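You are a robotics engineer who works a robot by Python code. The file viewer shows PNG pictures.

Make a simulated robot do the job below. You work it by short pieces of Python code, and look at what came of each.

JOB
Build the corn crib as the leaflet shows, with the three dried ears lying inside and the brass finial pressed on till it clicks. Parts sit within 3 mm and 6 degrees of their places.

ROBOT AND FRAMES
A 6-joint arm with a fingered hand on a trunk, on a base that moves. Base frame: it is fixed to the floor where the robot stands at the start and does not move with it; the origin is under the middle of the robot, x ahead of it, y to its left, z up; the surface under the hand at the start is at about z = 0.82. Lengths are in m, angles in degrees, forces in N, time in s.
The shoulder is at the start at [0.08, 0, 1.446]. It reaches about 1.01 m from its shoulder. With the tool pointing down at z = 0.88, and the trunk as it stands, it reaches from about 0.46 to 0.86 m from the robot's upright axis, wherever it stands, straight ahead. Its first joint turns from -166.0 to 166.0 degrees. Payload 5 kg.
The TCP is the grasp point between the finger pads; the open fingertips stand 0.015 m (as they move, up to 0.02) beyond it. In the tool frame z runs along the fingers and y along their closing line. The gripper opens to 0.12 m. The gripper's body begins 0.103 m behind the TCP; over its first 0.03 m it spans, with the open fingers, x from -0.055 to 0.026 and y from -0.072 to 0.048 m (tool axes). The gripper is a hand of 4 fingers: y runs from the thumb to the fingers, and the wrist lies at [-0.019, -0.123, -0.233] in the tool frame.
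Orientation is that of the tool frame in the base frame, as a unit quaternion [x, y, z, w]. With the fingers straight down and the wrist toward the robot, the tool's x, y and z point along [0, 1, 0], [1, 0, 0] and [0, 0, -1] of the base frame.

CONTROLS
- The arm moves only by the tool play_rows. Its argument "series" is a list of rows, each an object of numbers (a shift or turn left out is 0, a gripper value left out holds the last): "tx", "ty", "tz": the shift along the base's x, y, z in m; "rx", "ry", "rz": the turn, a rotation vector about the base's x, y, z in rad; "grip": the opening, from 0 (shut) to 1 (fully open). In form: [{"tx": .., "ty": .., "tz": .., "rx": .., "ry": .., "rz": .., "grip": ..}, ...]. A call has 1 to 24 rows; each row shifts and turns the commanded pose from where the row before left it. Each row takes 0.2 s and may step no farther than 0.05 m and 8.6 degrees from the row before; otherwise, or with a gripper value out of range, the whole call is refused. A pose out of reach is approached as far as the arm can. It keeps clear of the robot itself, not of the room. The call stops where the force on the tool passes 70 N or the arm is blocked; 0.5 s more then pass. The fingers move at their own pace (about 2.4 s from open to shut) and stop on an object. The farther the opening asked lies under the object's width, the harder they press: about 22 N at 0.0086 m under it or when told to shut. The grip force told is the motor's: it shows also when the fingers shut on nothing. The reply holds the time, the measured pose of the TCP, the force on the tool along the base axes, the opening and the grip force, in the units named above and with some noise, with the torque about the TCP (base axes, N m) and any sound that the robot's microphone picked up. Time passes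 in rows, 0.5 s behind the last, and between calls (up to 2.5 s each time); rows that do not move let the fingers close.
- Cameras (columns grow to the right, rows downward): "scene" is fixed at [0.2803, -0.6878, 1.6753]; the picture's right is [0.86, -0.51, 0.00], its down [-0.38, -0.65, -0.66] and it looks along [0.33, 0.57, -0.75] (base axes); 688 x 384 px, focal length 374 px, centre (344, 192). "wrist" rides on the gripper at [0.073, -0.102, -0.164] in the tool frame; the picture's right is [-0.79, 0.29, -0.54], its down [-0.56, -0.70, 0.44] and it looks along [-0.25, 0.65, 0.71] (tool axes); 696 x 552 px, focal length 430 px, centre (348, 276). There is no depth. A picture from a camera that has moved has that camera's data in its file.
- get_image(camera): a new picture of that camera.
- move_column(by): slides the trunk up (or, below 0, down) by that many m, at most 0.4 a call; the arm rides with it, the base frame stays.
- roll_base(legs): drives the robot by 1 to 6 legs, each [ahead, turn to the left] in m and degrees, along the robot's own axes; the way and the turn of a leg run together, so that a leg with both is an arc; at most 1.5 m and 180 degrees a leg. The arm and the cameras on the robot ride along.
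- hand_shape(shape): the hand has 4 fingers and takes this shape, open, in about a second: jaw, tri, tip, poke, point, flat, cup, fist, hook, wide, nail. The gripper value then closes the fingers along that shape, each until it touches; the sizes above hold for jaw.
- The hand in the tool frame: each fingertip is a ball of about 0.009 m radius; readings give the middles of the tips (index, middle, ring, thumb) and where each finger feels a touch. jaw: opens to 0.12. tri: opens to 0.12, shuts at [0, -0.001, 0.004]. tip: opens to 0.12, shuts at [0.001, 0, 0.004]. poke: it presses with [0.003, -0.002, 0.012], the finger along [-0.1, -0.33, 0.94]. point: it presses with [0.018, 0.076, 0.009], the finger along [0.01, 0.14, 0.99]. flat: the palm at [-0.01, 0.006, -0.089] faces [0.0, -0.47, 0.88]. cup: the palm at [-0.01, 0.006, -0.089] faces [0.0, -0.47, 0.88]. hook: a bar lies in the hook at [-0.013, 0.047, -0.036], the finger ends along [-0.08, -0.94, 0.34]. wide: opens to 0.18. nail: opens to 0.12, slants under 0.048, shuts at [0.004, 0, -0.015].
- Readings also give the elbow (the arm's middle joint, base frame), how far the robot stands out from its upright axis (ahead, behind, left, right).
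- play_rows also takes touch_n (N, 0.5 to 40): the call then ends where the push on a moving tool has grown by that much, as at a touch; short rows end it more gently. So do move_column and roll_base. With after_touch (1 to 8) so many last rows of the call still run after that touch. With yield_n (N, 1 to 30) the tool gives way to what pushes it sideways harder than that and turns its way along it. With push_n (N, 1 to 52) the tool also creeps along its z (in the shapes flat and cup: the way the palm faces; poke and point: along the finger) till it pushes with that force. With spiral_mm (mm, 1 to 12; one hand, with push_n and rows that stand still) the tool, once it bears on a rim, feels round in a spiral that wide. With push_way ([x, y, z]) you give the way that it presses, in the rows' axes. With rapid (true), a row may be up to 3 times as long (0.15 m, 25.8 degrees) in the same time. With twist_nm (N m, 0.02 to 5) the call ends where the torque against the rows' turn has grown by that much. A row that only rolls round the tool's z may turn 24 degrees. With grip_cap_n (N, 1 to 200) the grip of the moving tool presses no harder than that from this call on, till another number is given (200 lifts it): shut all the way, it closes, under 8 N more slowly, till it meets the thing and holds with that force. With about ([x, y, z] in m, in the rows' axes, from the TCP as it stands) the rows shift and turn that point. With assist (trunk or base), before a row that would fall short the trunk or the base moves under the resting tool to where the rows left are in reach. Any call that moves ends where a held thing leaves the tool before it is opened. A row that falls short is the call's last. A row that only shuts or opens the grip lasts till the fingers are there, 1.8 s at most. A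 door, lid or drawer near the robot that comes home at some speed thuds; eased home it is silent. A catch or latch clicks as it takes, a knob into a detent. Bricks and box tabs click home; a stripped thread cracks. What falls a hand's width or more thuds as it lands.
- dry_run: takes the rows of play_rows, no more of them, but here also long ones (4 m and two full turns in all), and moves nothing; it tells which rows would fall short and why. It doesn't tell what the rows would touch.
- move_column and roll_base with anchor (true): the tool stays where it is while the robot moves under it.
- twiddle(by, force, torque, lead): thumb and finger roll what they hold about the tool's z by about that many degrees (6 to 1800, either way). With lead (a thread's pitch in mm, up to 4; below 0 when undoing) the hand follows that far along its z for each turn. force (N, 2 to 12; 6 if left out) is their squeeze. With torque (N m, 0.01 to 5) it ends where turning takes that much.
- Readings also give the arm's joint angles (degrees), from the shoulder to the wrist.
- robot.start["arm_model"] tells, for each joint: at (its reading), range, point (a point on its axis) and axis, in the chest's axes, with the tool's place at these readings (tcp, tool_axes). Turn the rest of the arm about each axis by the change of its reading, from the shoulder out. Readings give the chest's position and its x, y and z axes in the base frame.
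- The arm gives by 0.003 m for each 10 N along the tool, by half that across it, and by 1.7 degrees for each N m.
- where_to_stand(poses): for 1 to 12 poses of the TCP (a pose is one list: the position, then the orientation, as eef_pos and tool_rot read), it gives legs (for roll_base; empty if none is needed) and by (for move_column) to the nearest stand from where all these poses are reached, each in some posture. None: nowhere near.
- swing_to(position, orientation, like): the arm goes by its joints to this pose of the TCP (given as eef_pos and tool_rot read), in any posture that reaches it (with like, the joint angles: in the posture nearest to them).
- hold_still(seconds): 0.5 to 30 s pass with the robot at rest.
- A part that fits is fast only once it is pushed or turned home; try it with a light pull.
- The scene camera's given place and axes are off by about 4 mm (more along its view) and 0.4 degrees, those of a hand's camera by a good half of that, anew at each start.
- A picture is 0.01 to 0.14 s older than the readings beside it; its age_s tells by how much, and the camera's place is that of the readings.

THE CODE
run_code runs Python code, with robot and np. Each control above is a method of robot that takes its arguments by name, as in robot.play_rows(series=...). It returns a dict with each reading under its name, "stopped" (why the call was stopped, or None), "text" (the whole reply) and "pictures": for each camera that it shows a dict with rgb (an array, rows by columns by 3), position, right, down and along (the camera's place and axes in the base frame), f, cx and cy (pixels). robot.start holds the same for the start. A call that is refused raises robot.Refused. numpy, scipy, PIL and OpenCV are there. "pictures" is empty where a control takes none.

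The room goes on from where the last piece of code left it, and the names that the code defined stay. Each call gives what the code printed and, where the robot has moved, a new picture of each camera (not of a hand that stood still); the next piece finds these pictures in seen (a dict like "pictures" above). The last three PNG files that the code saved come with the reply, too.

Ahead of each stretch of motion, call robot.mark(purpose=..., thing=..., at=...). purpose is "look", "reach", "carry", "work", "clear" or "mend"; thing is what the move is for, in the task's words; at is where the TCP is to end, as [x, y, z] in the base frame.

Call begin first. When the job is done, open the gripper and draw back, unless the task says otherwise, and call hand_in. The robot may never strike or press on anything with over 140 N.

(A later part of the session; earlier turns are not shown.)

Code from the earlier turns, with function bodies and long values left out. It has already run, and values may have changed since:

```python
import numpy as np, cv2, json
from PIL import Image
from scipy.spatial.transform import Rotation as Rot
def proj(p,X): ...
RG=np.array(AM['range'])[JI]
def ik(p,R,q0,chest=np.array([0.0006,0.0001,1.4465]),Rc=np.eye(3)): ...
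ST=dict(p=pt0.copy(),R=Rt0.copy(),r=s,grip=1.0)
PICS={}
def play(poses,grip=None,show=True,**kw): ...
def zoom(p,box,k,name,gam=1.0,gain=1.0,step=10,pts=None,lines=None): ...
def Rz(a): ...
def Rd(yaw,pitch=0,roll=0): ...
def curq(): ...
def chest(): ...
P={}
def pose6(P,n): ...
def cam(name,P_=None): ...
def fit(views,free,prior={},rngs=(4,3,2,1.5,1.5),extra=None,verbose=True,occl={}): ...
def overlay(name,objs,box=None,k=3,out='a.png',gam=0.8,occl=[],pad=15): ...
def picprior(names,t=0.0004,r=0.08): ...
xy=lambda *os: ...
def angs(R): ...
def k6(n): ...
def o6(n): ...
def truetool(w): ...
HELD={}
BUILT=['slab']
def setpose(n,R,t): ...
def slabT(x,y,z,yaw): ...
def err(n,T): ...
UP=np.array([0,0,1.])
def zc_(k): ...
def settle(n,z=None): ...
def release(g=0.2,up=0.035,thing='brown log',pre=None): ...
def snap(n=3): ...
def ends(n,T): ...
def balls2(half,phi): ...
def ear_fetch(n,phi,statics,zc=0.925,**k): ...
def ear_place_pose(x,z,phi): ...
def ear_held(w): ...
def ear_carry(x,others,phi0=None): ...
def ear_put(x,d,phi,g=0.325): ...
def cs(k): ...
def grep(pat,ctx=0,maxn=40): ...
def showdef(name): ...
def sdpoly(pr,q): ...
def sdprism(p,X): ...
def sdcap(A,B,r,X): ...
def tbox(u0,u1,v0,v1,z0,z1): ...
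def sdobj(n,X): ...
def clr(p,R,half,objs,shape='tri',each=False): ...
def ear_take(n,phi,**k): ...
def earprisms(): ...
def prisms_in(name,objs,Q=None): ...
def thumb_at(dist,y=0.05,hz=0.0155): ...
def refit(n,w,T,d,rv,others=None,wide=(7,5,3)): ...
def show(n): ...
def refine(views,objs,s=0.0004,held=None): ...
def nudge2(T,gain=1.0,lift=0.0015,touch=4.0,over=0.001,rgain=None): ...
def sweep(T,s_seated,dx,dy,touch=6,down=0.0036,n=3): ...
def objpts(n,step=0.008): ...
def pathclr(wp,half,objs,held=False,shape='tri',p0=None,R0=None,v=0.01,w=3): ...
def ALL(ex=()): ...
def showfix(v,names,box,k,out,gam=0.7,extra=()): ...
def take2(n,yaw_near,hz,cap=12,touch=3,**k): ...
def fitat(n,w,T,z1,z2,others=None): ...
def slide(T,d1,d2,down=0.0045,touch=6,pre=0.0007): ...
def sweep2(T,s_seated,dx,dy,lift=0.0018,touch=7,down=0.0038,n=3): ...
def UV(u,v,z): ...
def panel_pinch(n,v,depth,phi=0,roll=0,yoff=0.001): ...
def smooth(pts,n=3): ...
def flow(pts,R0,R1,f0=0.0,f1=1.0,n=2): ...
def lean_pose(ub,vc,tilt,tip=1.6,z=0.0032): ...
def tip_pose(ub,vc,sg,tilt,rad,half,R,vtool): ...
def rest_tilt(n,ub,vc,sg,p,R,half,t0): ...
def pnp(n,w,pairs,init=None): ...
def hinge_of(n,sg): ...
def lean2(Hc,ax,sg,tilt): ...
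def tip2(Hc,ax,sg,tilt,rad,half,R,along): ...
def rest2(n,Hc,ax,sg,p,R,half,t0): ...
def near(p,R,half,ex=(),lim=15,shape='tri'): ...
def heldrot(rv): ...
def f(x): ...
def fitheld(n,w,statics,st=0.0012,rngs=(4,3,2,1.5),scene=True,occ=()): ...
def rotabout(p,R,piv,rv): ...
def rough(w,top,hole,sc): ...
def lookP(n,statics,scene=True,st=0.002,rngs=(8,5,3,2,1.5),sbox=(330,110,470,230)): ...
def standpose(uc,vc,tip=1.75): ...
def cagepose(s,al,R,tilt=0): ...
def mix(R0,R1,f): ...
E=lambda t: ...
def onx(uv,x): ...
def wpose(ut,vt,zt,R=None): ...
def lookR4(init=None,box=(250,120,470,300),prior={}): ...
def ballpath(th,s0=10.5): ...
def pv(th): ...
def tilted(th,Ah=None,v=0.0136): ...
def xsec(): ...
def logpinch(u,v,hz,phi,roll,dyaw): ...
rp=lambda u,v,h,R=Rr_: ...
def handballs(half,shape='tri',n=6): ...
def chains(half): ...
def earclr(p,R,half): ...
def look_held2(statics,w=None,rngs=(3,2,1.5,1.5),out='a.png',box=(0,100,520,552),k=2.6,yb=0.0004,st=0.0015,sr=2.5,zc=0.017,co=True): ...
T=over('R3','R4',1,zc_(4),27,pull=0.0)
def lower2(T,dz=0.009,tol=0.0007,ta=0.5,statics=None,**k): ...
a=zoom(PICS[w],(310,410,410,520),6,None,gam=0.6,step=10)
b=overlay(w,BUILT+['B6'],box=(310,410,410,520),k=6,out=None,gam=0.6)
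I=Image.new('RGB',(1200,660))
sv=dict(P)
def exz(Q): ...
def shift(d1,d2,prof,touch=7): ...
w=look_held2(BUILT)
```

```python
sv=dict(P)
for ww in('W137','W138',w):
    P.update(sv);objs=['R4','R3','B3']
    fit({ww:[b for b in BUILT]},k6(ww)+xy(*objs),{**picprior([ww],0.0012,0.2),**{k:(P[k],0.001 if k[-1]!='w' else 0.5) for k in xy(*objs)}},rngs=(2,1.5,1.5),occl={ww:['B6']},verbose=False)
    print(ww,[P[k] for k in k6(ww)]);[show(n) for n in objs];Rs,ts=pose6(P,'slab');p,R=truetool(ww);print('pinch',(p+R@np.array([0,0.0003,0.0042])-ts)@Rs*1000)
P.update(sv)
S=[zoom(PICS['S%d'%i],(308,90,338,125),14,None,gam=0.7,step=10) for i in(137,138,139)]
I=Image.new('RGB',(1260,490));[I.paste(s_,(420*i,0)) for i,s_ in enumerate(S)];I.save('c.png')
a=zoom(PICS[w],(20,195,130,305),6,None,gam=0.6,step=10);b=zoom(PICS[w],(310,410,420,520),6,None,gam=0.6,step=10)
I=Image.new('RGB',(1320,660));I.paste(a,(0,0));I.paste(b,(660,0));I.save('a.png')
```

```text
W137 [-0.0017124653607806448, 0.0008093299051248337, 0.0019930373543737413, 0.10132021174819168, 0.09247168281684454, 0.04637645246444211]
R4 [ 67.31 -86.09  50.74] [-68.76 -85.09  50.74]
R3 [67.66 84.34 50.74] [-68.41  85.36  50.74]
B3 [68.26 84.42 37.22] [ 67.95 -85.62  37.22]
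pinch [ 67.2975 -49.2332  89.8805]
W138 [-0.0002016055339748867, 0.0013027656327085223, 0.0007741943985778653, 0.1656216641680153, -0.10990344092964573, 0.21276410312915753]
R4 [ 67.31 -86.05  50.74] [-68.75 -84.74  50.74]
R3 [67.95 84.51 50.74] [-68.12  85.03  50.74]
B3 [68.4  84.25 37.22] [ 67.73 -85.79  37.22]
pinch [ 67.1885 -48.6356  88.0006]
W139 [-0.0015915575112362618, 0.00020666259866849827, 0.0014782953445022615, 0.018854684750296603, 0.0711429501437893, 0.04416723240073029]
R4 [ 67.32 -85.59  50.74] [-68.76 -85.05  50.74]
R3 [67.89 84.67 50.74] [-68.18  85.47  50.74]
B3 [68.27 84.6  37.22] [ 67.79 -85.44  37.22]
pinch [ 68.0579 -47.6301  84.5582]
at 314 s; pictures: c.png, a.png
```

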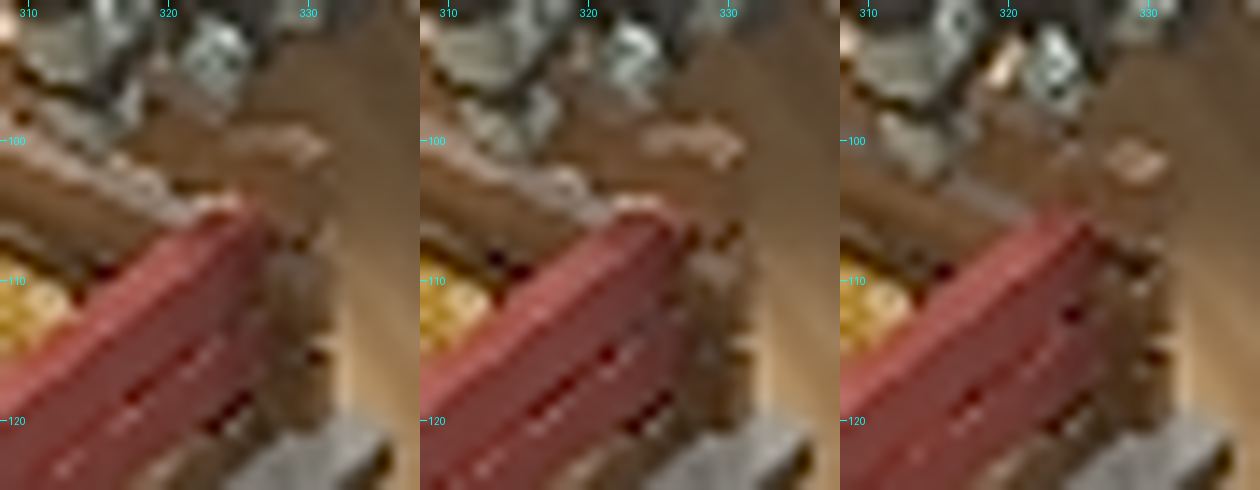

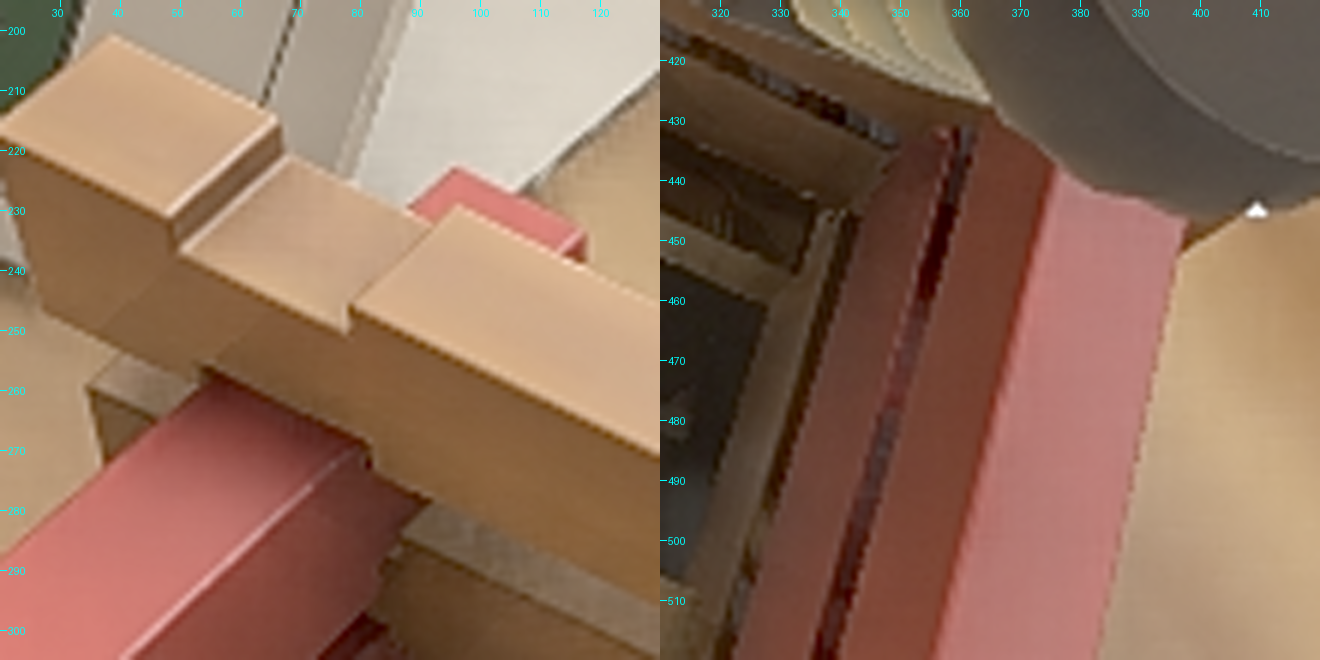

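```python
from scipy.ndimage import shift as ndshift,gaussian_filter
def g_(n): return PICS[n]['rgb'].astype(float).mean(2)
def blob(n,box):
    a=g_(n)[box[1]:box[3],box[0]:box[2]];a=np.clip(a-np.percentile(a,55),0,None)**1.5;yy,xx=np.mgrid[:a.shape[0],:a.shape[1]];return (a*xx).sum()/a.sum()+box[0],(a*yy).sum()/a.sum()+box[1]
for i in(135,136,137,138,139): print(i,np.round(blob('S%d'%i,(327,95,334,105)),2))
cs_=cam('S139');Rs,ts=pose6(P,'slab')
for z,x,y in((7.8,67.0,-0.5),(3.9,68,1.1),(0,68,1.1)): print(z,proj(cs_,(ts+Rs@np.array([x,-98.3-1.1+y,64.26+21.4+z])/1000)[None]).round(2))
```

```text
135 [329.14  99.58]
136 [329.1   99.42]
137 [329.2   99.82]
138 [328.68  99.77]
139 [328.97 101.1 ]
7.8 [[329.18 100.68]]
3.9 [[329.01 101.35]]
0 [[329.04 102.31]]
at 314 s; pictures: none, as the robot has not moved
```

```python
def shift2(d1,d2,prof,touch=7):
    """as shift; prof rows: (fraction, dz at +x end, dz at -x end) in mm"""
    n=HELD['n'];Ro,to=pose6(P,n);c=P['cR'] if n[0] in 'RG' and n!='RG' else P['cB'];Rs=pose6(P,'slab')[0];ps=[]
    for f,z1,z2 in prof:
        a,b=Rs@np.r_[np.array(d1)*f,z1]/1000,Rs@np.r_[np.array(d2)*f,z2]/1000
        M=Rot.from_rotvec(np.cross(Ro[:,0],(a-b)/2)/c).as_matrix();ps.append((to+M@(ST['p']-to)+(a+b)/2,M@ST['R']))
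    return play(ps,touch_n=touch)
r=shift2((-1.2,-0.3),(2.0,-0.3),[(0.3,-0.6,-0.8),(0.7,-0.9,-1.5),(1,-1.1,-2.2),(1,-2,-3.6),(1,-3,-5),(1,-3.8,-6)],touch=6)
w=look_held2(BUILT);err('B6',T);e=ends('B6',T);print(np.round(blob('S'+w[1:],(327,95,334,105)),2))
p,R=truetool(w);print('pinch',(p+R@np.array([0,0.0003,0.0042])-ts)@Rs*1000)
```

```text
t=315.3 p=[0.7655, 0.3108, 0.9254] F=[0.4, 0.5, 2.0] T=[0.01, -0.01, 0.01] w=0.0052 gf=13.2 q=[-20.9, 27.3, 0.0, 84.6, 11.1, -71.8, 2.1] stop=None | touch: [[0.0109, 0.0064, 0.0046], [-0.0123, 0.0059, 0.0048], -, [-0.0001, -0.0052, 0.0038]] ; joints allow a turn about the tool's z of: [110.0, -80.0]
W140 [0.7652 0.3119 0.9255] [22.7  -3.14 11.76]
coarse (np.float64(0.0), np.float64(-1.0), 0.001, 0) 8.89
in hand [44.0697 -0.5699 32.0757] [179.08  12.3  178.88]
W140.tx=0.37±0.28; W140.ty=1.53±0.37; W140.tz=1.19±0.19; W140.rx=0.04±0.09; W140.ry=-0.15±0.07; W140.rz=0.13±0.05; B6.x=746.48±0.19; B6.y=356.70±0.38; B6.z=901.70±0.47; B6.yaw=-65.90±0.17; B6.pitch=0.32±0.27; B6.roll=1.46±0.27
W140/slab:109,0.37  W140/B4:46,0.65  W140/R1:71,0.45  W140/R2:70,0.35  W140/B3:89,0.24  W140/R3:120,0.19  W140/R4:83,0.32  W140/B6:189,0.08
in hand [43.423  -1.0212 31.6409] [178.59  11.57 178.06]
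pinch in part [48.1 -0.  18.2]
B6 off target (slab axes) mm [ 1.11  0.45 -0.82] deg [ 0.32 -1.46 -0.  ]
ends [ 1.1  0.4 -1.3] [ 1.1  0.4 -0.3]
[328.46 101.48]
pinch [ 67.6837 -48.8097  81.3266]
at 315 s; pictures: scene, wrist, a.png
```

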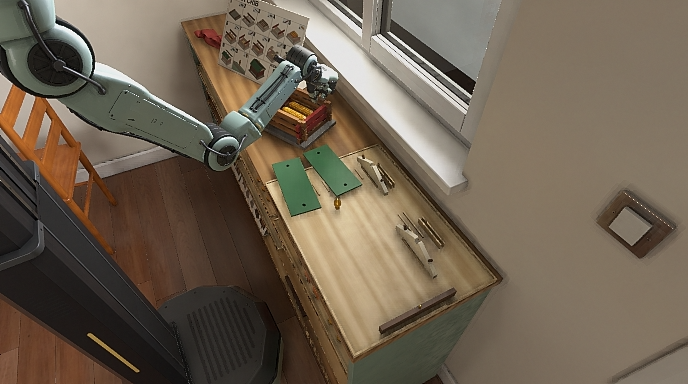

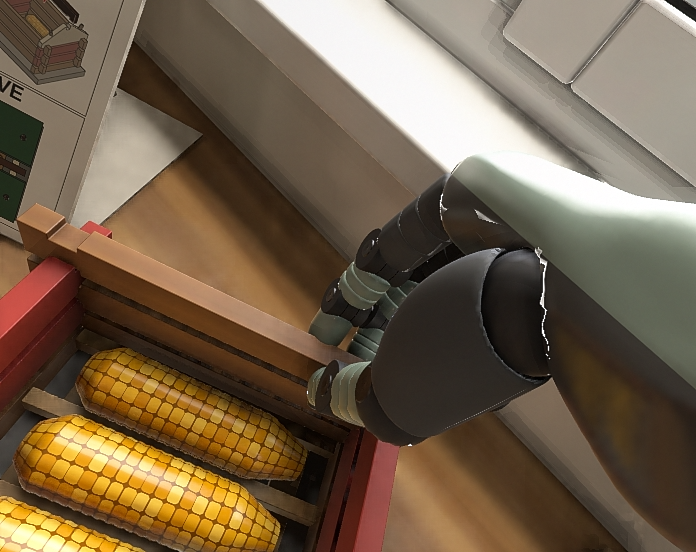

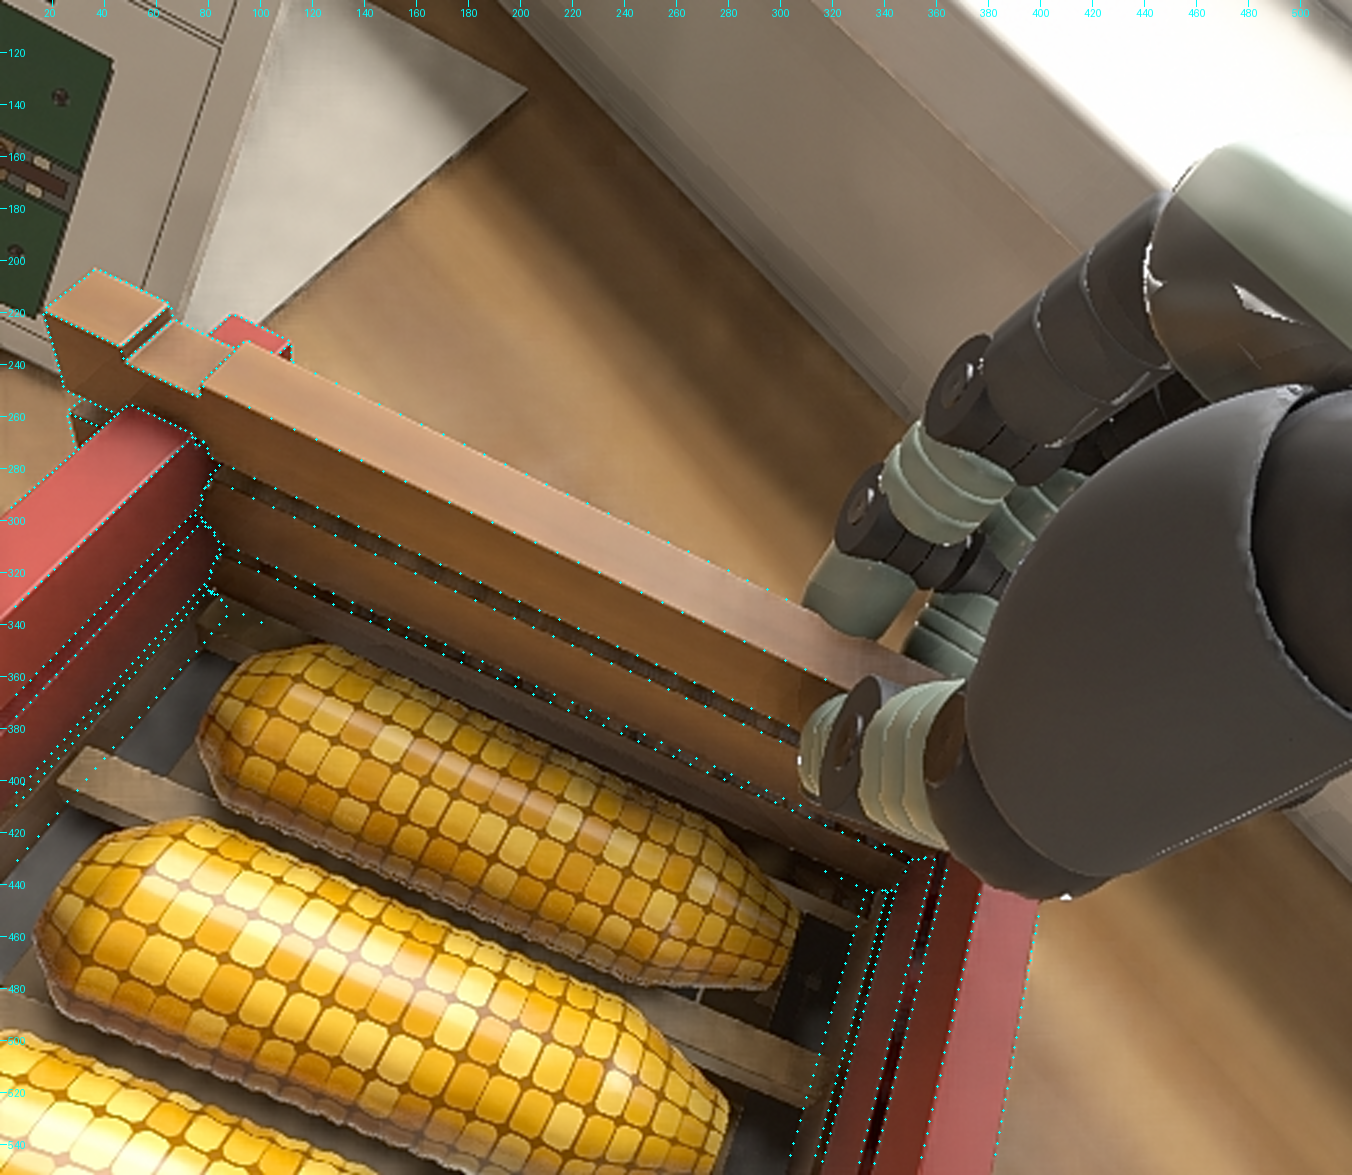

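```python
r=release(g=0.17,up=0.032,thing='brown log');w=snap()
setpose('B6',*T);settle('B6',P['slab.z']+zc_(4))
refine({w:BUILT,'W140':BUILT},['B6','R3','R4','B3'],s=0.001)
overlay(w,BUILT,box=(0,150,520,552),k=2.6)
c_,Rc=chest()
for s_ in(1,-1):
  for pit in(0,-6,-12):
    o=[]
    for dz in(0,0.05,0.10,0.15):
        Ro,to=slabT(0,s_*0.085,zc_(5),0);p_=to+UP*(0.036+0.0045+0.02);R_=Rd(P['slab.yaw']-90,pit)
        q,e=ik(p_,R_,np.array([-40,33,63,-47,-103,100.]),c_+UP*dz,Rc);o.append((q.round(0).tolist(),round(e*1000,1)))
    print(s_,pit,o)
print(RG)
```

```text
t=317.8 p=[0.7642, 0.3107, 0.9557] F=[-0.1, -0.6, 0.9] T=[0.01, 0.02, 0.0] w=0.0183 gf=0.0 q=[-21.0, 28.5, 0.0, 88.0, 10.8, -76.3, 3.1] stop=None | joints allow a turn about the tool's z of: [120.0, -90.0]
W141 [0.7642 0.3114 0.9561] [22.78 -3.05 11.78]
B6 [68.48 84.53 64.26] [ 67.77 -85.51  64.26]
R3 [68.02 84.76 50.74] [-68.05  85.57  50.74]
R4 [ 67.31 -85.68  50.74] [-68.76 -85.22  50.74]
B3 [68.   84.22 37.22] [ 67.91 -85.82  37.22]
1 0 [([-50.0, 50.0, 53.0, -38.0, -115.0, 102.0], np.float64(15.5)), ([-50.0, 47.0, 52.0, -36.0, -112.0, 106.0], np.float64(0.0)), ([-50.0, 48.0, 42.0, -34.0, -105.0, 111.0], np.float64(0.0)), ([-50.0, 52.0, 25.0, -33.0, -94.0, 118.0], np.float64(0.0))]
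1 -6 [([-52.0, 52.0, 47.0, -42.0, -115.0, 104.0], np.float64(11.2)), ([-52.0, 50.0, 44.0, -41.0, -111.0, 108.0], np.float64(0.0)), ([-52.0, 52.0, 31.0, -38.0, -103.0, 115.0], np.float64(0.0)), ([-52.0, 57.0, 12.0, -37.0, -91.0, 124.0], np.float64(8.2))]
1 -12 [([-53.0, 54.0, 41.0, -47.0, -115.0, 106.0], np.float64(5.9)), ([-53.0, 53.0, 34.0, -44.0, -110.0, 112.0], np.float64(0.0)), ([-53.0, 60.0, 12.0, -42.0, -98.0, 123.0], np.float64(4.2)), ([-53.0, 56.0, 12.0, -41.0, -93.0, 125.0], np.float64(21.0))]
-1 0 [([-35.0, 39.0, 75.0, -41.0, -115.0, 83.0], np.float64(5.2)), ([-35.0, 37.0, 71.0, -39.0, -111.0, 88.0], np.float64(0.0)), ([-35.0, 36.0, 64.0, -38.0, -105.0, 93.0], np.float64(0.0)), ([-35.0, 36.0, 55.0, -37.0, -98.0, 98.0], np.float64(0.0))]
-1 -6 [([-38.0, 39.0, 73.0, -47.0, -115.0, 84.0], np.float64(0.0)), ([-38.0, 38.0, 67.0, -45.0, -110.0, 89.0], np.float64(0.0)), ([-38.0, 37.0, 60.0, -43.0, -104.0, 95.0], np.float64(0.0)), ([-38.0, 38.0, 50.0, -42.0, -98.0, 101.0], np.float64(0.0))]
-1 -12 [([-40.0, 39.0, 69.0, -53.0, -114.0, 85.0], np.float64(0.0)), ([-40.0, 38.0, 63.0, -50.0, -109.0, 91.0], np.float64(0.0)), ([-40.0, 38.0, 55.0, -49.0, -104.0, 98.0], np.float64(0.0)), ([-40.0, 40.0, 44.0, -47.0, -97.0, 105.0], np.float64(0.0))]
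[[-164.  164.]
 [ -66.  124.]
 [   2.  147.]
 [-164.  164.]
 [-115.  115.]
 [-172.  172.]]
at 318 s; pictures: scene, wrist, a.png
```

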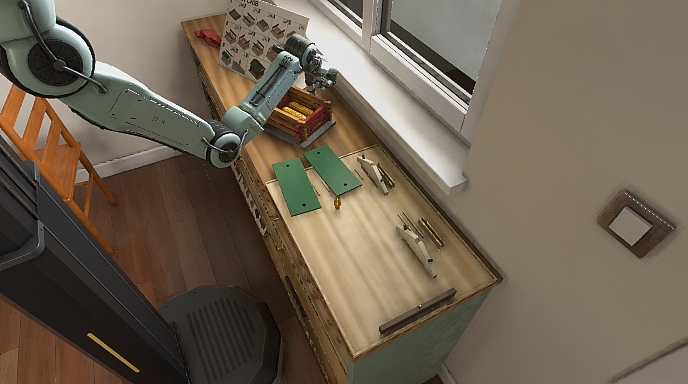

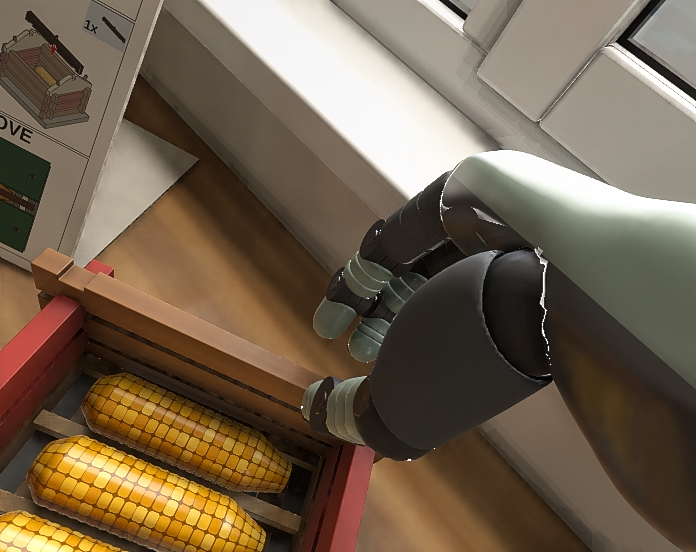

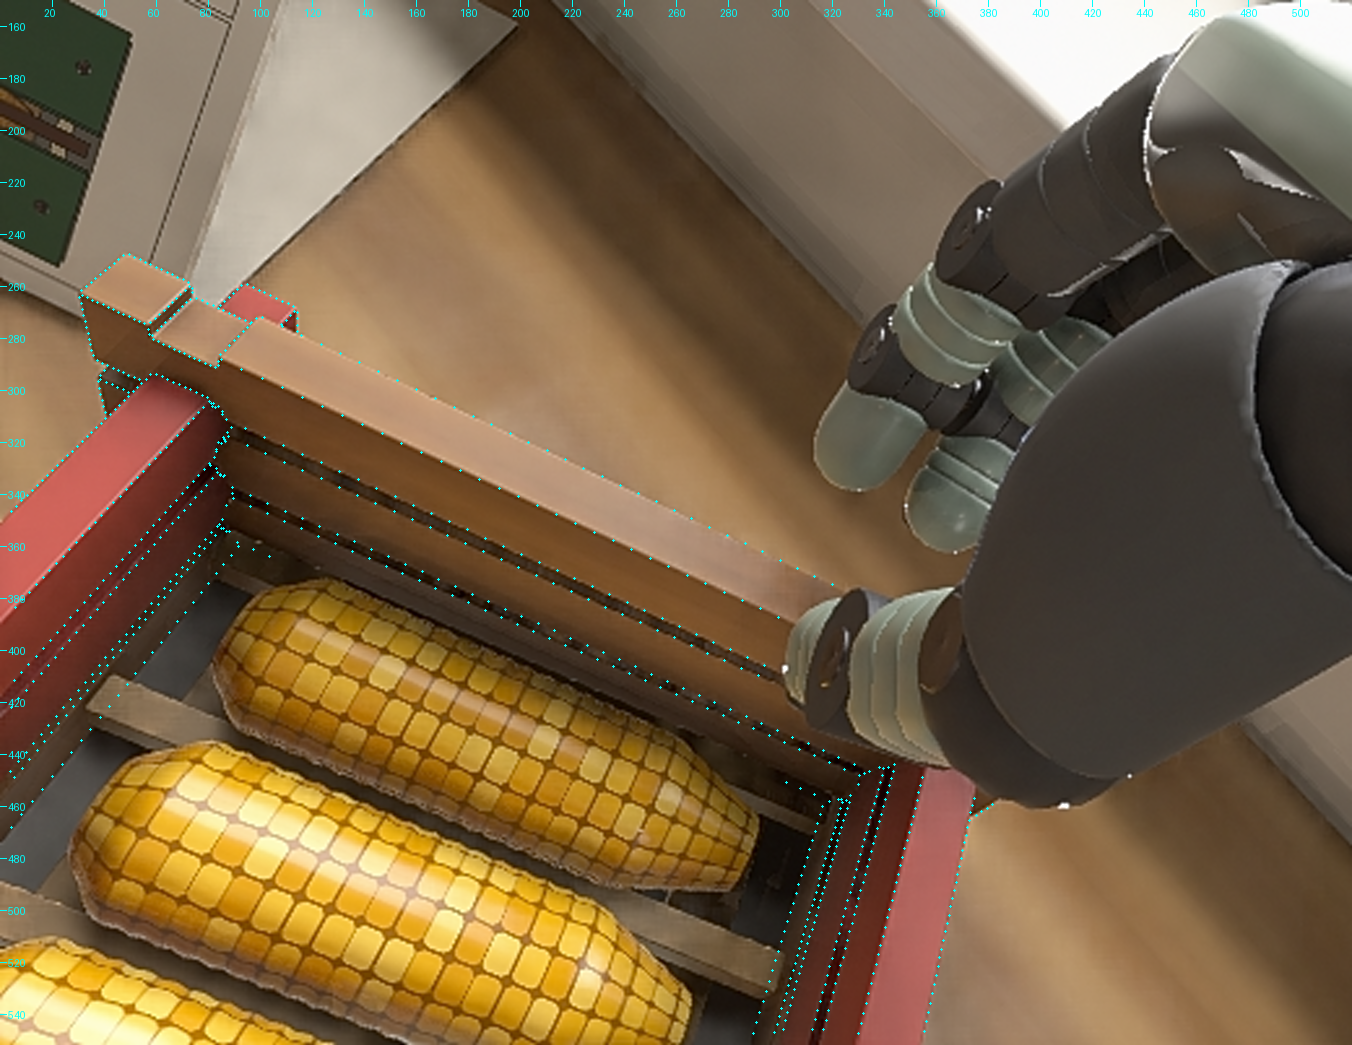

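```python
for n in ['Rd','plan','play','go','dry','flow','mix','grasp_pose','target','over','fetch','take2','grab','carry','toward','lower2','seat','release','settle']:
    try: showdef(n)
    except Exception as e: print(n,'ERR',e)
```

```text
# Rd code8 def Rd(yaw,pitch=0,roll=0): return Rz(yaw)@RD@Rx(pitch)@Ry(roll)

# plan code4 def plan(wps,p0=None,R0=None,v=0.04,w=7.5,ease=True,rnd=0.0):
    """wps: list of (p,R or None). returns list of (p,R) poses, one per row"""
    p0=ST['p'] if p0 is None else p0;R0=ST['R'] if R0 is None else R0
    P=[np.array(p0,float)];Rs=[R0]
    for p,R in wps:
        P.append(np.array(p,float));Rs.append(Rs[-1] if R is None else R)
    L=[max(np.linalg.norm(P[i+1]-P[i])/v,np.degrees(Rot.from_matrix(Rs[i+1]@Rs[i].T).magnitude())/w,1e-6) for i in range(len(wps))]
    cum=np.r_[0,np.cumsum(L)];T=cum[-1]
    if ease and T>1.5:
        n=int(np.ceil(T+1.0-1e-6));wt=np.ones(n);wt[0]=wt[-1]=0.5
    else:
        n=max(1,int(np.ceil(T-1e-6)));wt=np.ones(n)
    ss=np.cumsum(wt)/wt.sum()*T
    sl=Slerp(cum,Rot.from_matrix(Rs));P=np.array(P)
    return [(np.array([np.interp(x,cum,P[:,k]) for k in range(3)]),sl(min(x,T)).as_matrix()) for x in ss]

# play code4 def play(poses,grip=None,show=True,**kw):
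    rows=torows(poses,grip=grip);r=None
    n=len(rows);nc=int(np.ceil(n/24));sz=int(np.ceil(n/nc))
    for i in range(0,n,sz):
        r=robot.play_rows(series=rows[i:i+sz],**kw);upd(r,show)
        if r['stopped']:
            ST['p'],ST['R']=meas(r);return r
        ST['p'],ST['R']=poses[min(i+sz,n)-1]
    return r

# go code4 def go(wps,grip=None,v=0.04,w=7.5,ease=True,**kw):
    return play(plan(wps,v=v,w=w,ease=ease),grip=grip,**kw)

# dry code4 def dry(wps,**k):
    r=robot.dry_run(series=torows(plan(wps,**k))[:24]);print(r['text'] if isinstance(r,dict) else r)

# flow code122 def flow(pts,R0,R1,f0=0.0,f1=1.0,n=2):
    ps=np.array(smooth(pts,n));s_=np.r_[0,np.cumsum(np.linalg.norm(np.diff(ps,axis=0),axis=1))];s_/=s_[-1]
    sl=Slerp([0,1],Rot.from_matrix([R0,R1]));return [(p,sl(float(np.clip((x-f0)/(f1-f0),0,1))).as_matrix()) for p,x in zip(ps[1:],s_[1:])]

# mix code155 def mix(R0,R1,f): return Slerp([0,1],Rot.from_matrix([R0,R1]))(f).as_matrix()

# grasp_pose code30 def grasp_pose(n,yaw_near,hz,along=0.0,dyaw=2.5,pitch=0.0,yoff=0.0017):
    R,t=pose6(P,n);yaw=P[n+'.yaw']+90
    if abs(wrap(yaw-yaw_near))>90: yaw+=180
    Rt=Rd(wrap(yaw+dyaw),pitch);ax=Rd(wrap(yaw))[:,0]
    return t+UP*(hz-0.0045)+ax*along+Rt@np.array([0.0005,yoff,-0.0045]),Rt

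# target code24 def target(x,y,z,yaw,toolyaw):
    Ro,to=slabT(x,y,z,yaw);p,R=tool_for(Ro,to)
    if abs(wrap(angs(R)[0]-toolyaw))>90: Ro=Ro@Rz(180)
    return Ro,to

# over code49 def over(n1,n2,s_,z,toolyaw,pull=0.5):
    """target on the notches of logs n1,n2 at their s_ end, drawn part way to the nominal place"""
    a,b=notch(n1,s_),notch(n2,s_);m=(a+b)/2;d=a-b
    if n1[0]=='B': nom=np.array([0,s_*P['cB']]);y0=0
    else: nom=np.array([s_*P['cR'],0]);y0=90
    ang=np.degrees(np.arctan2(d[1],d[0]));da=(ang-y0+90)%180-90
    xy_=m[:2]*(1-pull)+nom*pull;print('notches',a[:2]*1000,b[:2]*1000,'->',xy_*1000,round(da,2))
    return target(xy_[0],xy_[1],z,y0+da*(1-pull*0.5),toolyaw)

# fetch code53 def fetch(n,yaw_near,hz,thing,zc=0.925,g=0.22,hover=0.03,statics=(),rise=0.0,**k):
    gp,gR=grasp_pose(n,yaw_near,hz,**k);wp=relieve(arc(ST['p'],ST['R'],gp+UP*hover,gR,zc,rise=rise,drop=0.02),0,10)
    if wp is None or not reachok(wp+[(gp,gR)]): return None
    robot.mark(purpose='reach',thing=thing,at=gp.tolist());go(wp,grip=g)
    return look(statics,[n],box=(0,100,560,552),k=2.6)

# take2 code110 def take2(n,yaw_near,hz,cap=12,touch=3,**k):
    gp,gR=grasp_pose(n,yaw_near,hz,**k);ps=plan([(gp,gR)],v=0.005,ease=False)
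    r=play(ps,touch_n=touch)
    if r['stopped']: print('contact on the way down',gp);return None
    play([ps[-1]],grip=0.0,grip_cap_n=cap);w=snap();set_held(n,ST['p'],ST['R']);return w

# grab code49 def grab(gp,gR,gclose=0.0,cap=12,v=0.02):
    ps=plan([(gp,gR)],v=v);ps=ps+[ps[-1]]*2
    return play(ps,grip=[None]*(len(ps)-1)+[gclose],grip_cap_n=cap)

# carry code50 def carry(T,thing,zc=0.925,hover=0.014,rise=0.03,drop=0.025):
    tp,tR=tool_for(*T);wp=relieve(arc(ST['p'],ST['R'],tp+UP*hover,tR,zc,rise=rise,drop=drop),1,11)
    if wp is None or not reachok(wp+[(tp,tR)]): return False
    robot.mark(purpose='carry',thing=thing,at=tp.tolist());go(wp);return True

# toward code27 def toward(T,dz,v=0.01,w=3,**kw):
    tp,tR=tool_for(*T);ps=plan([(tp+UP*dz,tR)],v=v,w=w);return play(ps+[ps[-1]],**kw)

# lower2 code206 def lower2(T,dz=0.009,tol=0.0007,ta=0.5,statics=None,**k):
    statics=BUILT if statics is None else statics;n=HELD['n']
    toward(T,dz);w=look_held2(statics,out='b.png');err(n,T);e=ends(n,T)
    if abs(e[:,:2]).max()>tol*1000+0.2: print('still off');return w
    seat(T,**k);w=look_held2(statics);err(n,T);ends(n,T);return w

# seat code28 def seat(T,touch=3.0,over=0.0015,step=0.003,fixrot=False):
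    Ro,to=pose6(P,HELD['n']);dz=to[2]-T[1][2]
    tp,tR=tool_for(*T)
    if not fixrot:   # keep small tilts, correct only turn and place
        a=np.degrees(Rot.from_matrix(T[0]@Ro.T).as_rotvec()[2]);tR=Rz(a)@ST['R'];tp=T[1]-tR@HELD['t']
    zs_=np.r_[dz-0.0005,np.arange(dz-0.0005-step,-over+0.0005,-step),-over]
    return play([(tp+UP*z,tR) for z in zs_],touch_n=touch)

# release code34 def release(g=0.2,up=0.035,thing='brown log',pre=None):
    robot.mark(purpose='clear',thing=thing,at=(ST['p']+UP*up).tolist())
    pre=pre or [];p,R=pre[-1] if pre else (ST['p'].copy(),ST['R'].copy())
    ps=pre+[(p,R)]*2+plan([(p+UP*up,None)],p0=p,R0=R,v=0.02)
    r=play(ps,grip=[None]*len(pre)+[g]+[None]*(len(ps)-len(pre)-1))
    if HELD['n'] not in BUILT: BUILT.append(HELD['n'])
    return r

# settle code30 def settle(n,z=None):
    P[n+'.roll']=0.;P[n+'.pitch']=0.
    if z is not None: P[n+'.z']=z
at 318 s; pictures: none, as the robot has not moved
```

```python
for n in ['look','look_held','look_held2','fitheld','set_held','tool_for','err','ends','refine','near','pathclr','reachok','relieve','arc','ikpath','ik','chest','sync','truetool','snap']:
    try: showdef(n)
    except Exception as e: print(n,'ERR',e)
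```

```text
# look code24 def look(statics,objs=(),rngs=(4,3,2,1.5),out='a.png',box=None,k=3,w=None,keys=None):
    w=w or snap();ks=keys if keys is not None else xy(*objs)
    fit({w:list(statics)+list(objs)},k6(w)+ks,picprior([w],0.0008,0.15),rngs=rngs)
    ST['p'],ST['R']=truetool(w)
    if out: overlay(w,list(statics)+list(objs),box=box or (60,120,560,552),k=k,out=out)
    return w

# look_held code25 def look_held(statics,st=0.0015,sr=2.0,rngs=(3,2,1.5,1.5),out='a.png',w=None,box=None,k=3,co=True):
    w=w or snap();n=HELD['n'];p,R=truetool(w);setpose(n,R@HELD['R'],p+R@HELD['t'])
    if co: coarse_held(w)
    if statics:
        fit({w:list(statics)},k6(w),picprior([w],0.0008,0.15),rngs=(5,3),occl={w:[n]},verbose=False)
        p,R=truetool(w);setpose(n,R@HELD['R'],p+R@HELD['t'])
    def ex(Q):
        p,R=truetoolQ(w,Q);Ro,to=pose6(Q,n)
        return np.r_[((to-p)@R-HELD['t'])/st,np.degrees(Rot.from_matrix(R.T@Ro@HELD['R'].T).as_rotvec())/sr]
    fit({w:list(statics)+[n]},k6(w)+o6(n),picprior([w],0.0008,0.15),rngs=rngs,extra=ex)
    p,R=truetool(w);ST['p'],ST['R']=p,R;set_held(n,p,R)
    if out: overlay(w,list(statics)+[n],box=box or (60,120,560,552),k=k,out=out)
    return w

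# look_held2 code205 def look_held2(statics,w=None,rngs=(3,2,1.5,1.5),out='a.png',box=(0,100,520,552),k=2.6,yb=0.0004,st=0.0015,sr=2.5,zc=0.017,co=True):
    w=w or snap();n=HELD['n'];p,R=truetool(w);setpose(n,R@HELD['R'],p+R@HELD['t'])
    if co: coarse_held(w)
    fit({w:list(statics)},k6(w),picprior([w],0.0008,0.15),rngs=(5,3),occl={w:[n]},verbose=False)
    p,R=truetool(w);setpose(n,R@HELD['R'],p+R@HELD['t'])
    tc=ST['r'].get('touch');c0=np.array([0,yb,0.0042])
    if tc and all(tc[i] is not None for i in(0,1,3)): c0[1]+=0.5*((tc[0][1]+tc[1][1])/2+tc[3][1])*0.5
    l0=HELD['R'].T@(c0-HELD['t'])
    def ex(Q):
        p,R=truetoolQ(w,Q);Ro,to=pose6(Q,n);l=Ro.T@(p+R@c0-to)
        return np.r_[(l[0]-l0[0])/st,l[1]/0.0004,(l[2]-l0[2])/st,np.degrees(Rot.from_matrix(R.T@Ro@HELD['R'].T).as_rotvec())/sr]
    fit({w:list(statics)+[n]},k6(w)+o6(n),picprior([w],0.0008,0.15),rngs=rngs,extra=ex)
    p,R=truetool(w);ST['p'],ST['R']=p,R;set_held(n,p,R);print('pinch in part',(1000*HELD['R'].T@(c0-HELD['t'])).round(1))
    if out: overlay(w,list(statics)+[n],box=box,k=k,out=out)
    return w

# fitheld code147 def fitheld(n,w,statics,st=0.0012,rngs=(4,3,2,1.5),scene=True,occ=()):
    p,R=truetool(w);pv=np.array([0,-0.001,0.0045]);pl=HELD['R'].T@(pv-HELD['t'])
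    def ex(Q):
        p,R=truetoolQ(w,Q);Ro,to=pose6(Q,n);return ((to+Ro@pl-p)@R-pv)/st
    V={w:list(statics)+[n]}
    if scene: V['S'+w[1:]]=[n]
    fit(V,k6(w)+o6(n),picprior([w],0.0010,0.2),rngs=rngs,extra=ex);ST['p'],ST['R']=truetool(w);set_held(n,ST['p'],ST['R'])

# set_held code24 def set_held(n,p,R):
    Ro,to=pose6(P,n);HELD.update(n=n,R=R.T@Ro,t=(to-p)@R);print('in hand',HELD['t']*1000,Rot.from_matrix(HELD['R']).as_euler('ZYX',degrees=True).round(2))

# tool_for code24 def tool_for(Ro,to):
    R=Ro@HELD['R'].T;return to-R@HELD['t'],R

# err code24 def err(n,T):
    Ro,to=pose6(P,n);Rs=pose6(P,'slab')[0]
    print(n,'off target (slab axes) mm',((to-T[1])@Rs*1000).round(2),'deg',np.degrees(Rot.from_matrix(Ro@T[0].T).as_rotvec()@Rs).round(2))

# ends code56 def ends(n,T):
    R,t=pose6(P,n);c=P['cR'] if n[0] in 'RG' and n!='RG' else P['cB'];Rs=pose6(P,'slab')[0]
    o=[((t+s_*c*R[:,0])-(T[1]+s_*c*T[0][:,0]))@Rs*1000 for s_ in(1,-1)];print('ends',o[0].round(1),o[1].round(1));return np.array(o)

# refine code102 def refine(views,objs,s=0.0004,held=None):
    pr={k:(P[k],s if k[-1]!='w' else s*500) for k in xy(*objs)}
    fr=sum([k6(v) for v in views],[])+xy(*objs)
    fit(views,fr,{**picprior(list(views),0.0012,0.2),**pr},rngs=(2,1.5,1.5),verbose=False,occl={} if held is None else held)
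    for n in objs: show(n)

# near code142 def near(p,R,half,ex=(),lim=15,shape='tri'):
    o=clr(p,R,half,[n for n in OB if n not in ex],shape=shape,each=True);return {k:v for k,v in o.items() if v<lim}

# pathclr code108 def pathclr(wp,half,objs,held=False,shape='tri',p0=None,R0=None,v=0.01,w=3):
    ps=plan(wp,p0=p0,R0=R0,v=v,w=w,ease=False);B=handballs(half,shape);o={}
    X=np.concatenate([B[:,:3]@R.T+p for p,R in ps]);r=np.tile(B[:,3],len(ps))
    for n in objs:
        d=(sdobj(n,X)-r).reshape(len(ps),-1).min(1);o[n]=(round(1000*float(d.min()),1),round(int(d.argmin())/max(1,len(ps)-1),2))
    print('hand',{k:v for k,v in o.items() if v[0]<25})
    if held:
        Q=objpts(HELD['n'])@HELD['R'].T+HELD['t'];X=np.concatenate([Q@R.T+p for p,R in ps]);o2={}
        for n in objs:
            if n==HELD['n']: continue
            d=sdobj(n,X).reshape(len(ps),-1).min(1);o2[n]=(round(1000*float(d.min()),1),round(int(d.argmin())/max(1,len(ps)-1),2))
        print('held',{k:v for k,v in o2.items() if v[0]<25})
    return o

# reachok code24 def reachok(wps,ch=None,q=None):
    q=curq() if q is None else q;c_,Rc=chest();ch=c_ if ch is None else ch;Q=[];E=[]
    for p,R in wps:
        q,e=ik(np.array(p),R,q,ch,Rc);Q.append(q);E.append(e)
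    Q=np.array(Q);print('ik err',round(max(E),4),'qmin',Q.min(0).round(0),'qmax',Q.max(0).round(0),'end',Q[-1].round(0));return max(E)<0.002

# relieve code50 def relieve(wp,lo,hi):
    """lean the tool a little on the free middle part wp[lo:hi] where a joint would reach its limit"""
    n=hi-lo;b=np.sin(np.linspace(0,np.pi,n+2)[1:-1])**0.7
    for mag in(0,5,10,15):
        best=None
        for ang in ([0] if mag==0 else range(0,360,45)):
            rv=np.radians(mag)*np.array([np.cos(np.radians(ang)),np.sin(np.radians(ang)),0])
            w2=[(p,Rot.from_rotvec(rv*b[i-lo]).as_matrix()@R) if lo<=i<hi else (p,R) for i,(p,R) in enumerate(wp)]
            bad,Q=ikpath(w2)
            if best is None or bad<best[0]: best=(bad,w2,ang)
        if best[0]<0.5:
            if mag: print('lean',mag,best[2])
            return best[1]
    print('no relief',best[0]);return None

# arc code24 def arc(p0,R0,p1,R1,zc,rise=0.03,drop=0.03,n=14):
    """flowing path: straight up by rise, over at height zc, straight down by drop"""
    a=p0+UP*rise;b=p1+UP*drop;d=np.linalg.norm((b-a)[:2]);k=min(0.3,0.05/max(d,1e-3))
    ha=np.r_[a[:2],max(zc,a[2])];hb=np.r_[b[:2],max(zc,b[2])]
    m1=ha+(hb-ha)*k;m2=hb+(ha-hb)*k;pts=[]
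    for s_ in(0,0.33,0.66,1): pts.append((1-s_)**2*a+2*s_*(1-s_)*ha+s_**2*m1)
    for s_ in np.linspace(0,1,6)[1:-1]: pts.append(m1+(m2-m1)*s_)
    for s_ in(0,0.33,0.66,1): pts.append((1-s_)**2*m2+2*s_*(1-s_)*hb+s_**2*b)
    pts=np.array(pts);u=np.r_[0,np.cumsum(np.linalg.norm(np.diff(pts[:,:2],axis=0),axis=1))];u=u/u[-1] if u[-1]>1e-6 else np.linspace(0,1,len(pts))
    sl=Slerp([0,1],Rot.from_matrix([R0,R1]));w=[(p,sl(min(1,x)).as_matrix()) for p,x in zip(pts,u)]
    if rise<1e-6: w=w[1:]
    return w+([(p1,R1)] if drop>1e-6 else [])

# ikpath code50 def ikpath(wps,q=None,ch=None,margin=2.5):
    q=curq() if q is None else q;c_,Rc=chest();ch=c_ if ch is None else ch;bad=0;Q=[]
    for p,R in wps:
        q,e=ik(np.array(p),R,q,ch,Rc);Q.append(q);bad=max(bad,e*1000,*(RG[:,0]+margin-q),*(q-RG[:,1]+margin),15-q[2])
    return bad,np.array(Q)

# ik code3 def ik(p,R,q0,chest=np.array([0.0006,0.0001,1.4465]),Rc=np.eye(3)):
    def f(q):
        a,b=fk(q,chest,Rc);return np.r_[(a-p),0.3*Rot.from_matrix(b@R.T).as_rotvec()]
    r=least_squares(f,np.clip(q0,RG[:,0]+.1,RG[:,1]-.1),bounds=(RG[:,0],RG[:,1]))
    return r.x,np.linalg.norm(r.fun)

# chest code9 def chest():
    r=ST['r'];return np.array(r['chest position']),np.array(r['chest axes']).T

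# sync code19 def sync():
    ST['p'],ST['R']=toolpose(robot.get_image(camera='wrist')['pictures']['wrist'])

# truetool code23 def truetool(w):
    c=cam(w);t=toolcam();C=np.stack([c['right'],c['down'],c['along']],1);Ct=np.stack([t['right'],t['down'],t['along']],1)
    R=C@Ct.T;return c['position']-R@t['position'],R

# snap code48 def snap(n=3):
    w=_snap(n,False);fixmask(w);sname='S'+w[1:];pic('scene',sname,3);PICS[sname]['tips']=ST['r']['fingertips'];return w
at 318 s; pictures: none, as the robot has not moved
```

```python
ST['p'],ST['R']=truetool('W141');print(ST['p'],angs(ST['R']),curq(),chest()[0])
showdef('zoom');showdef('overlay');showdef('addg');showdef('gprof');showdef('ridge');showdef('handballs');showdef('tbox')
from PIL import Image
Image.fromarray(seen['scene']['rgb']).resize((1376,768),Image.LANCZOS).save('a.png')
Image.fromarray(seen['wrist']['rgb']).resize((1392,1104),Image.LANCZOS).save('b.png')
```

```text
[0.7642 0.3124 0.9554] [22.7  -3.24 11.69] [-21.   28.5  88.   10.8 -76.3   3.1] [0.0717 0.0011 1.3949]
# zoom code7 def zoom(p,box,k,name,gam=1.0,gain=1.0,step=10,pts=None,lines=None):
    a=np.asarray(p['rgb']).astype('float32');a=255*np.clip(a*gain/255,0,1)**gam
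    x0,y0,x1,y1=[int(b) for b in box];x0=max(x0,0);y0=max(y0,0);x1=min(x1,a.shape[1]);y1=min(y1,a.shape[0])
    im=cv2.resize(a[y0:y1,x0:x1],None,fx=k,fy=k,interpolation=cv2.INTER_CUBIC)
    I=Image.fromarray(np.clip(im,0,255).astype('uint8'));D=ImageDraw.Draw(I)
    if step:
        for u in range((x0//step+1)*step,x1,step): D.line([(u-x0)*k,0,(u-x0)*k,6],fill=(0,255,255));D.text(((u-x0)*k-8,7),str(u),fill=(0,255,255))
        for v in range((y0//step+1)*step,y1,step): D.line([0,(v-y0)*k,6,(v-y0)*k],fill=(0,255,255));D.text((8,(v-y0)*k-5),str(v),fill=(0,255,255))
    if pts is not None:
        for u,v in pts: a_,b_=(u-x0)*k,(v-y0)*k;D.ellipse([a_-2,b_-2,a_+2,b_+2],fill=(0,255,0))
    if lines is not None:
        for A,B in lines: D.line([(A[0]-x0)*k,(A[1]-y0)*k,(B[0]-x0)*k,(B[1]-y0)*k],fill=(0,255,255))
    if name: I.save(name)
    return I

# overlay code14 def overlay(name,objs,box=None,k=3,out='a.png',gam=0.8,occl=[],pad=15):
    oc=prisms_in(name,list(objs)+occl);pts=np.concatenate([samples(name,o,oc,step=2)[2] for o in objs])
    if box is None: box=(*(pts.min(0)-pad),*(pts.max(0)+pad))
    I=zoom(PICS[name],box,k,None,gam=gam,step=20);D=ImageDraw.Draw(I);x0,y0=max(0,int(box[0])),max(0,int(box[1]))
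    for u,v in pts: a,b=(u-x0)*k,(v-y0)*k;D.ellipse([a-1,b-1,a+1,b+1],fill=(0,255,255))
    if out: I.save(out)
    return I

# addg code18 def addg(n,x,y,yaw):
    P.update({n+'.x':x,n+'.y':y,n+'.yaw':yaw})
    def f(Q,n=n):
        R,t=pose6(Q,n);return [(gprof(Q),-Q['gw']/2,Q['gw']/2,R,t)]
    OBJ[n]=f

# gprof code45 def gprof(Q):
    L=Q['gL']/2;e=Q['gE'];tn=np.tan(np.radians(Q['g.ang']));n=Q['gnw']/2;a,b=Q['cR']-Q['nw']/2,Q['cR']+Q['nw']/2;nd=Q['nd'];zt=Q['gzt'];xf=L-(zt-e)/tn
    return np.array([(L,e),(xf,zt),(n,zt),(n,Q['gnz']),(-n,Q['gnz']),(-n,zt),(-xf,zt),(-L,e),(-L,0),(-b,0),(-b,nd),(-a,nd),(-a,0),(a,0),(a,nd),(b,nd),(b,0),(L,0)])

# ridge code18 def ridge(Q):
    R,t=pose6(Q,'RG');L=Q['rL']/2;a,b=Q['cB']-Q['nw']/2,Q['cB']+Q['nw']/2;nd=Q['nd'];h=Q['rh']
    return [(np.array([(L,h),(-L,h),(-L,0),(-b,0),(-b,nd),(-a,nd),(-a,0),(a,0),(a,nd),(b,nd),(b,0),(L,0)]),-Q['w']/2,Q['w']/2,R,t)]

# handballs code179 def handballs(half,shape='tri',n=6):
    if shape!='wide': return _hb(half,shape,n)
    o=[]
    def ch(c):
        c=np.array(c,float);return np.concatenate([np.linspace(c[i],c[i+1],n+2*(i==2)) for i in range(len(c)-1)])
    for (x,y,z),xm in zip(tips*1000,(11,-12,-34)):
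        o.append(ch([(x,y,z+0.3,9.2),(x,y+3,z-20,10.5),(x,y-8,z-44,11),(xm,36,-80,13)]))
    o.append(ch([(0,-101,-18,10.5),(1,-79,-35,11),(3,-58,-60,14),(0,-38,-82,27)]))
    for x in(-40,-25,-8,9): o.append(np.linspace((x,33,-96,18),(x,-45,-136,20),9))
    o.append(np.linspace((-19,-60,-150,36),(-19,-123,-233,42),5));o.append([(73,-102,-164,28)])
    return np.concatenate(o)/1000

# tbox code73 def tbox(u0,u1,v0,v1,z0,z1): return (boxprof(u0,u1,z0,z1),v0,v1,Rt_,np.zeros(3))
at 318 s; pictures: a.png, b.png
```

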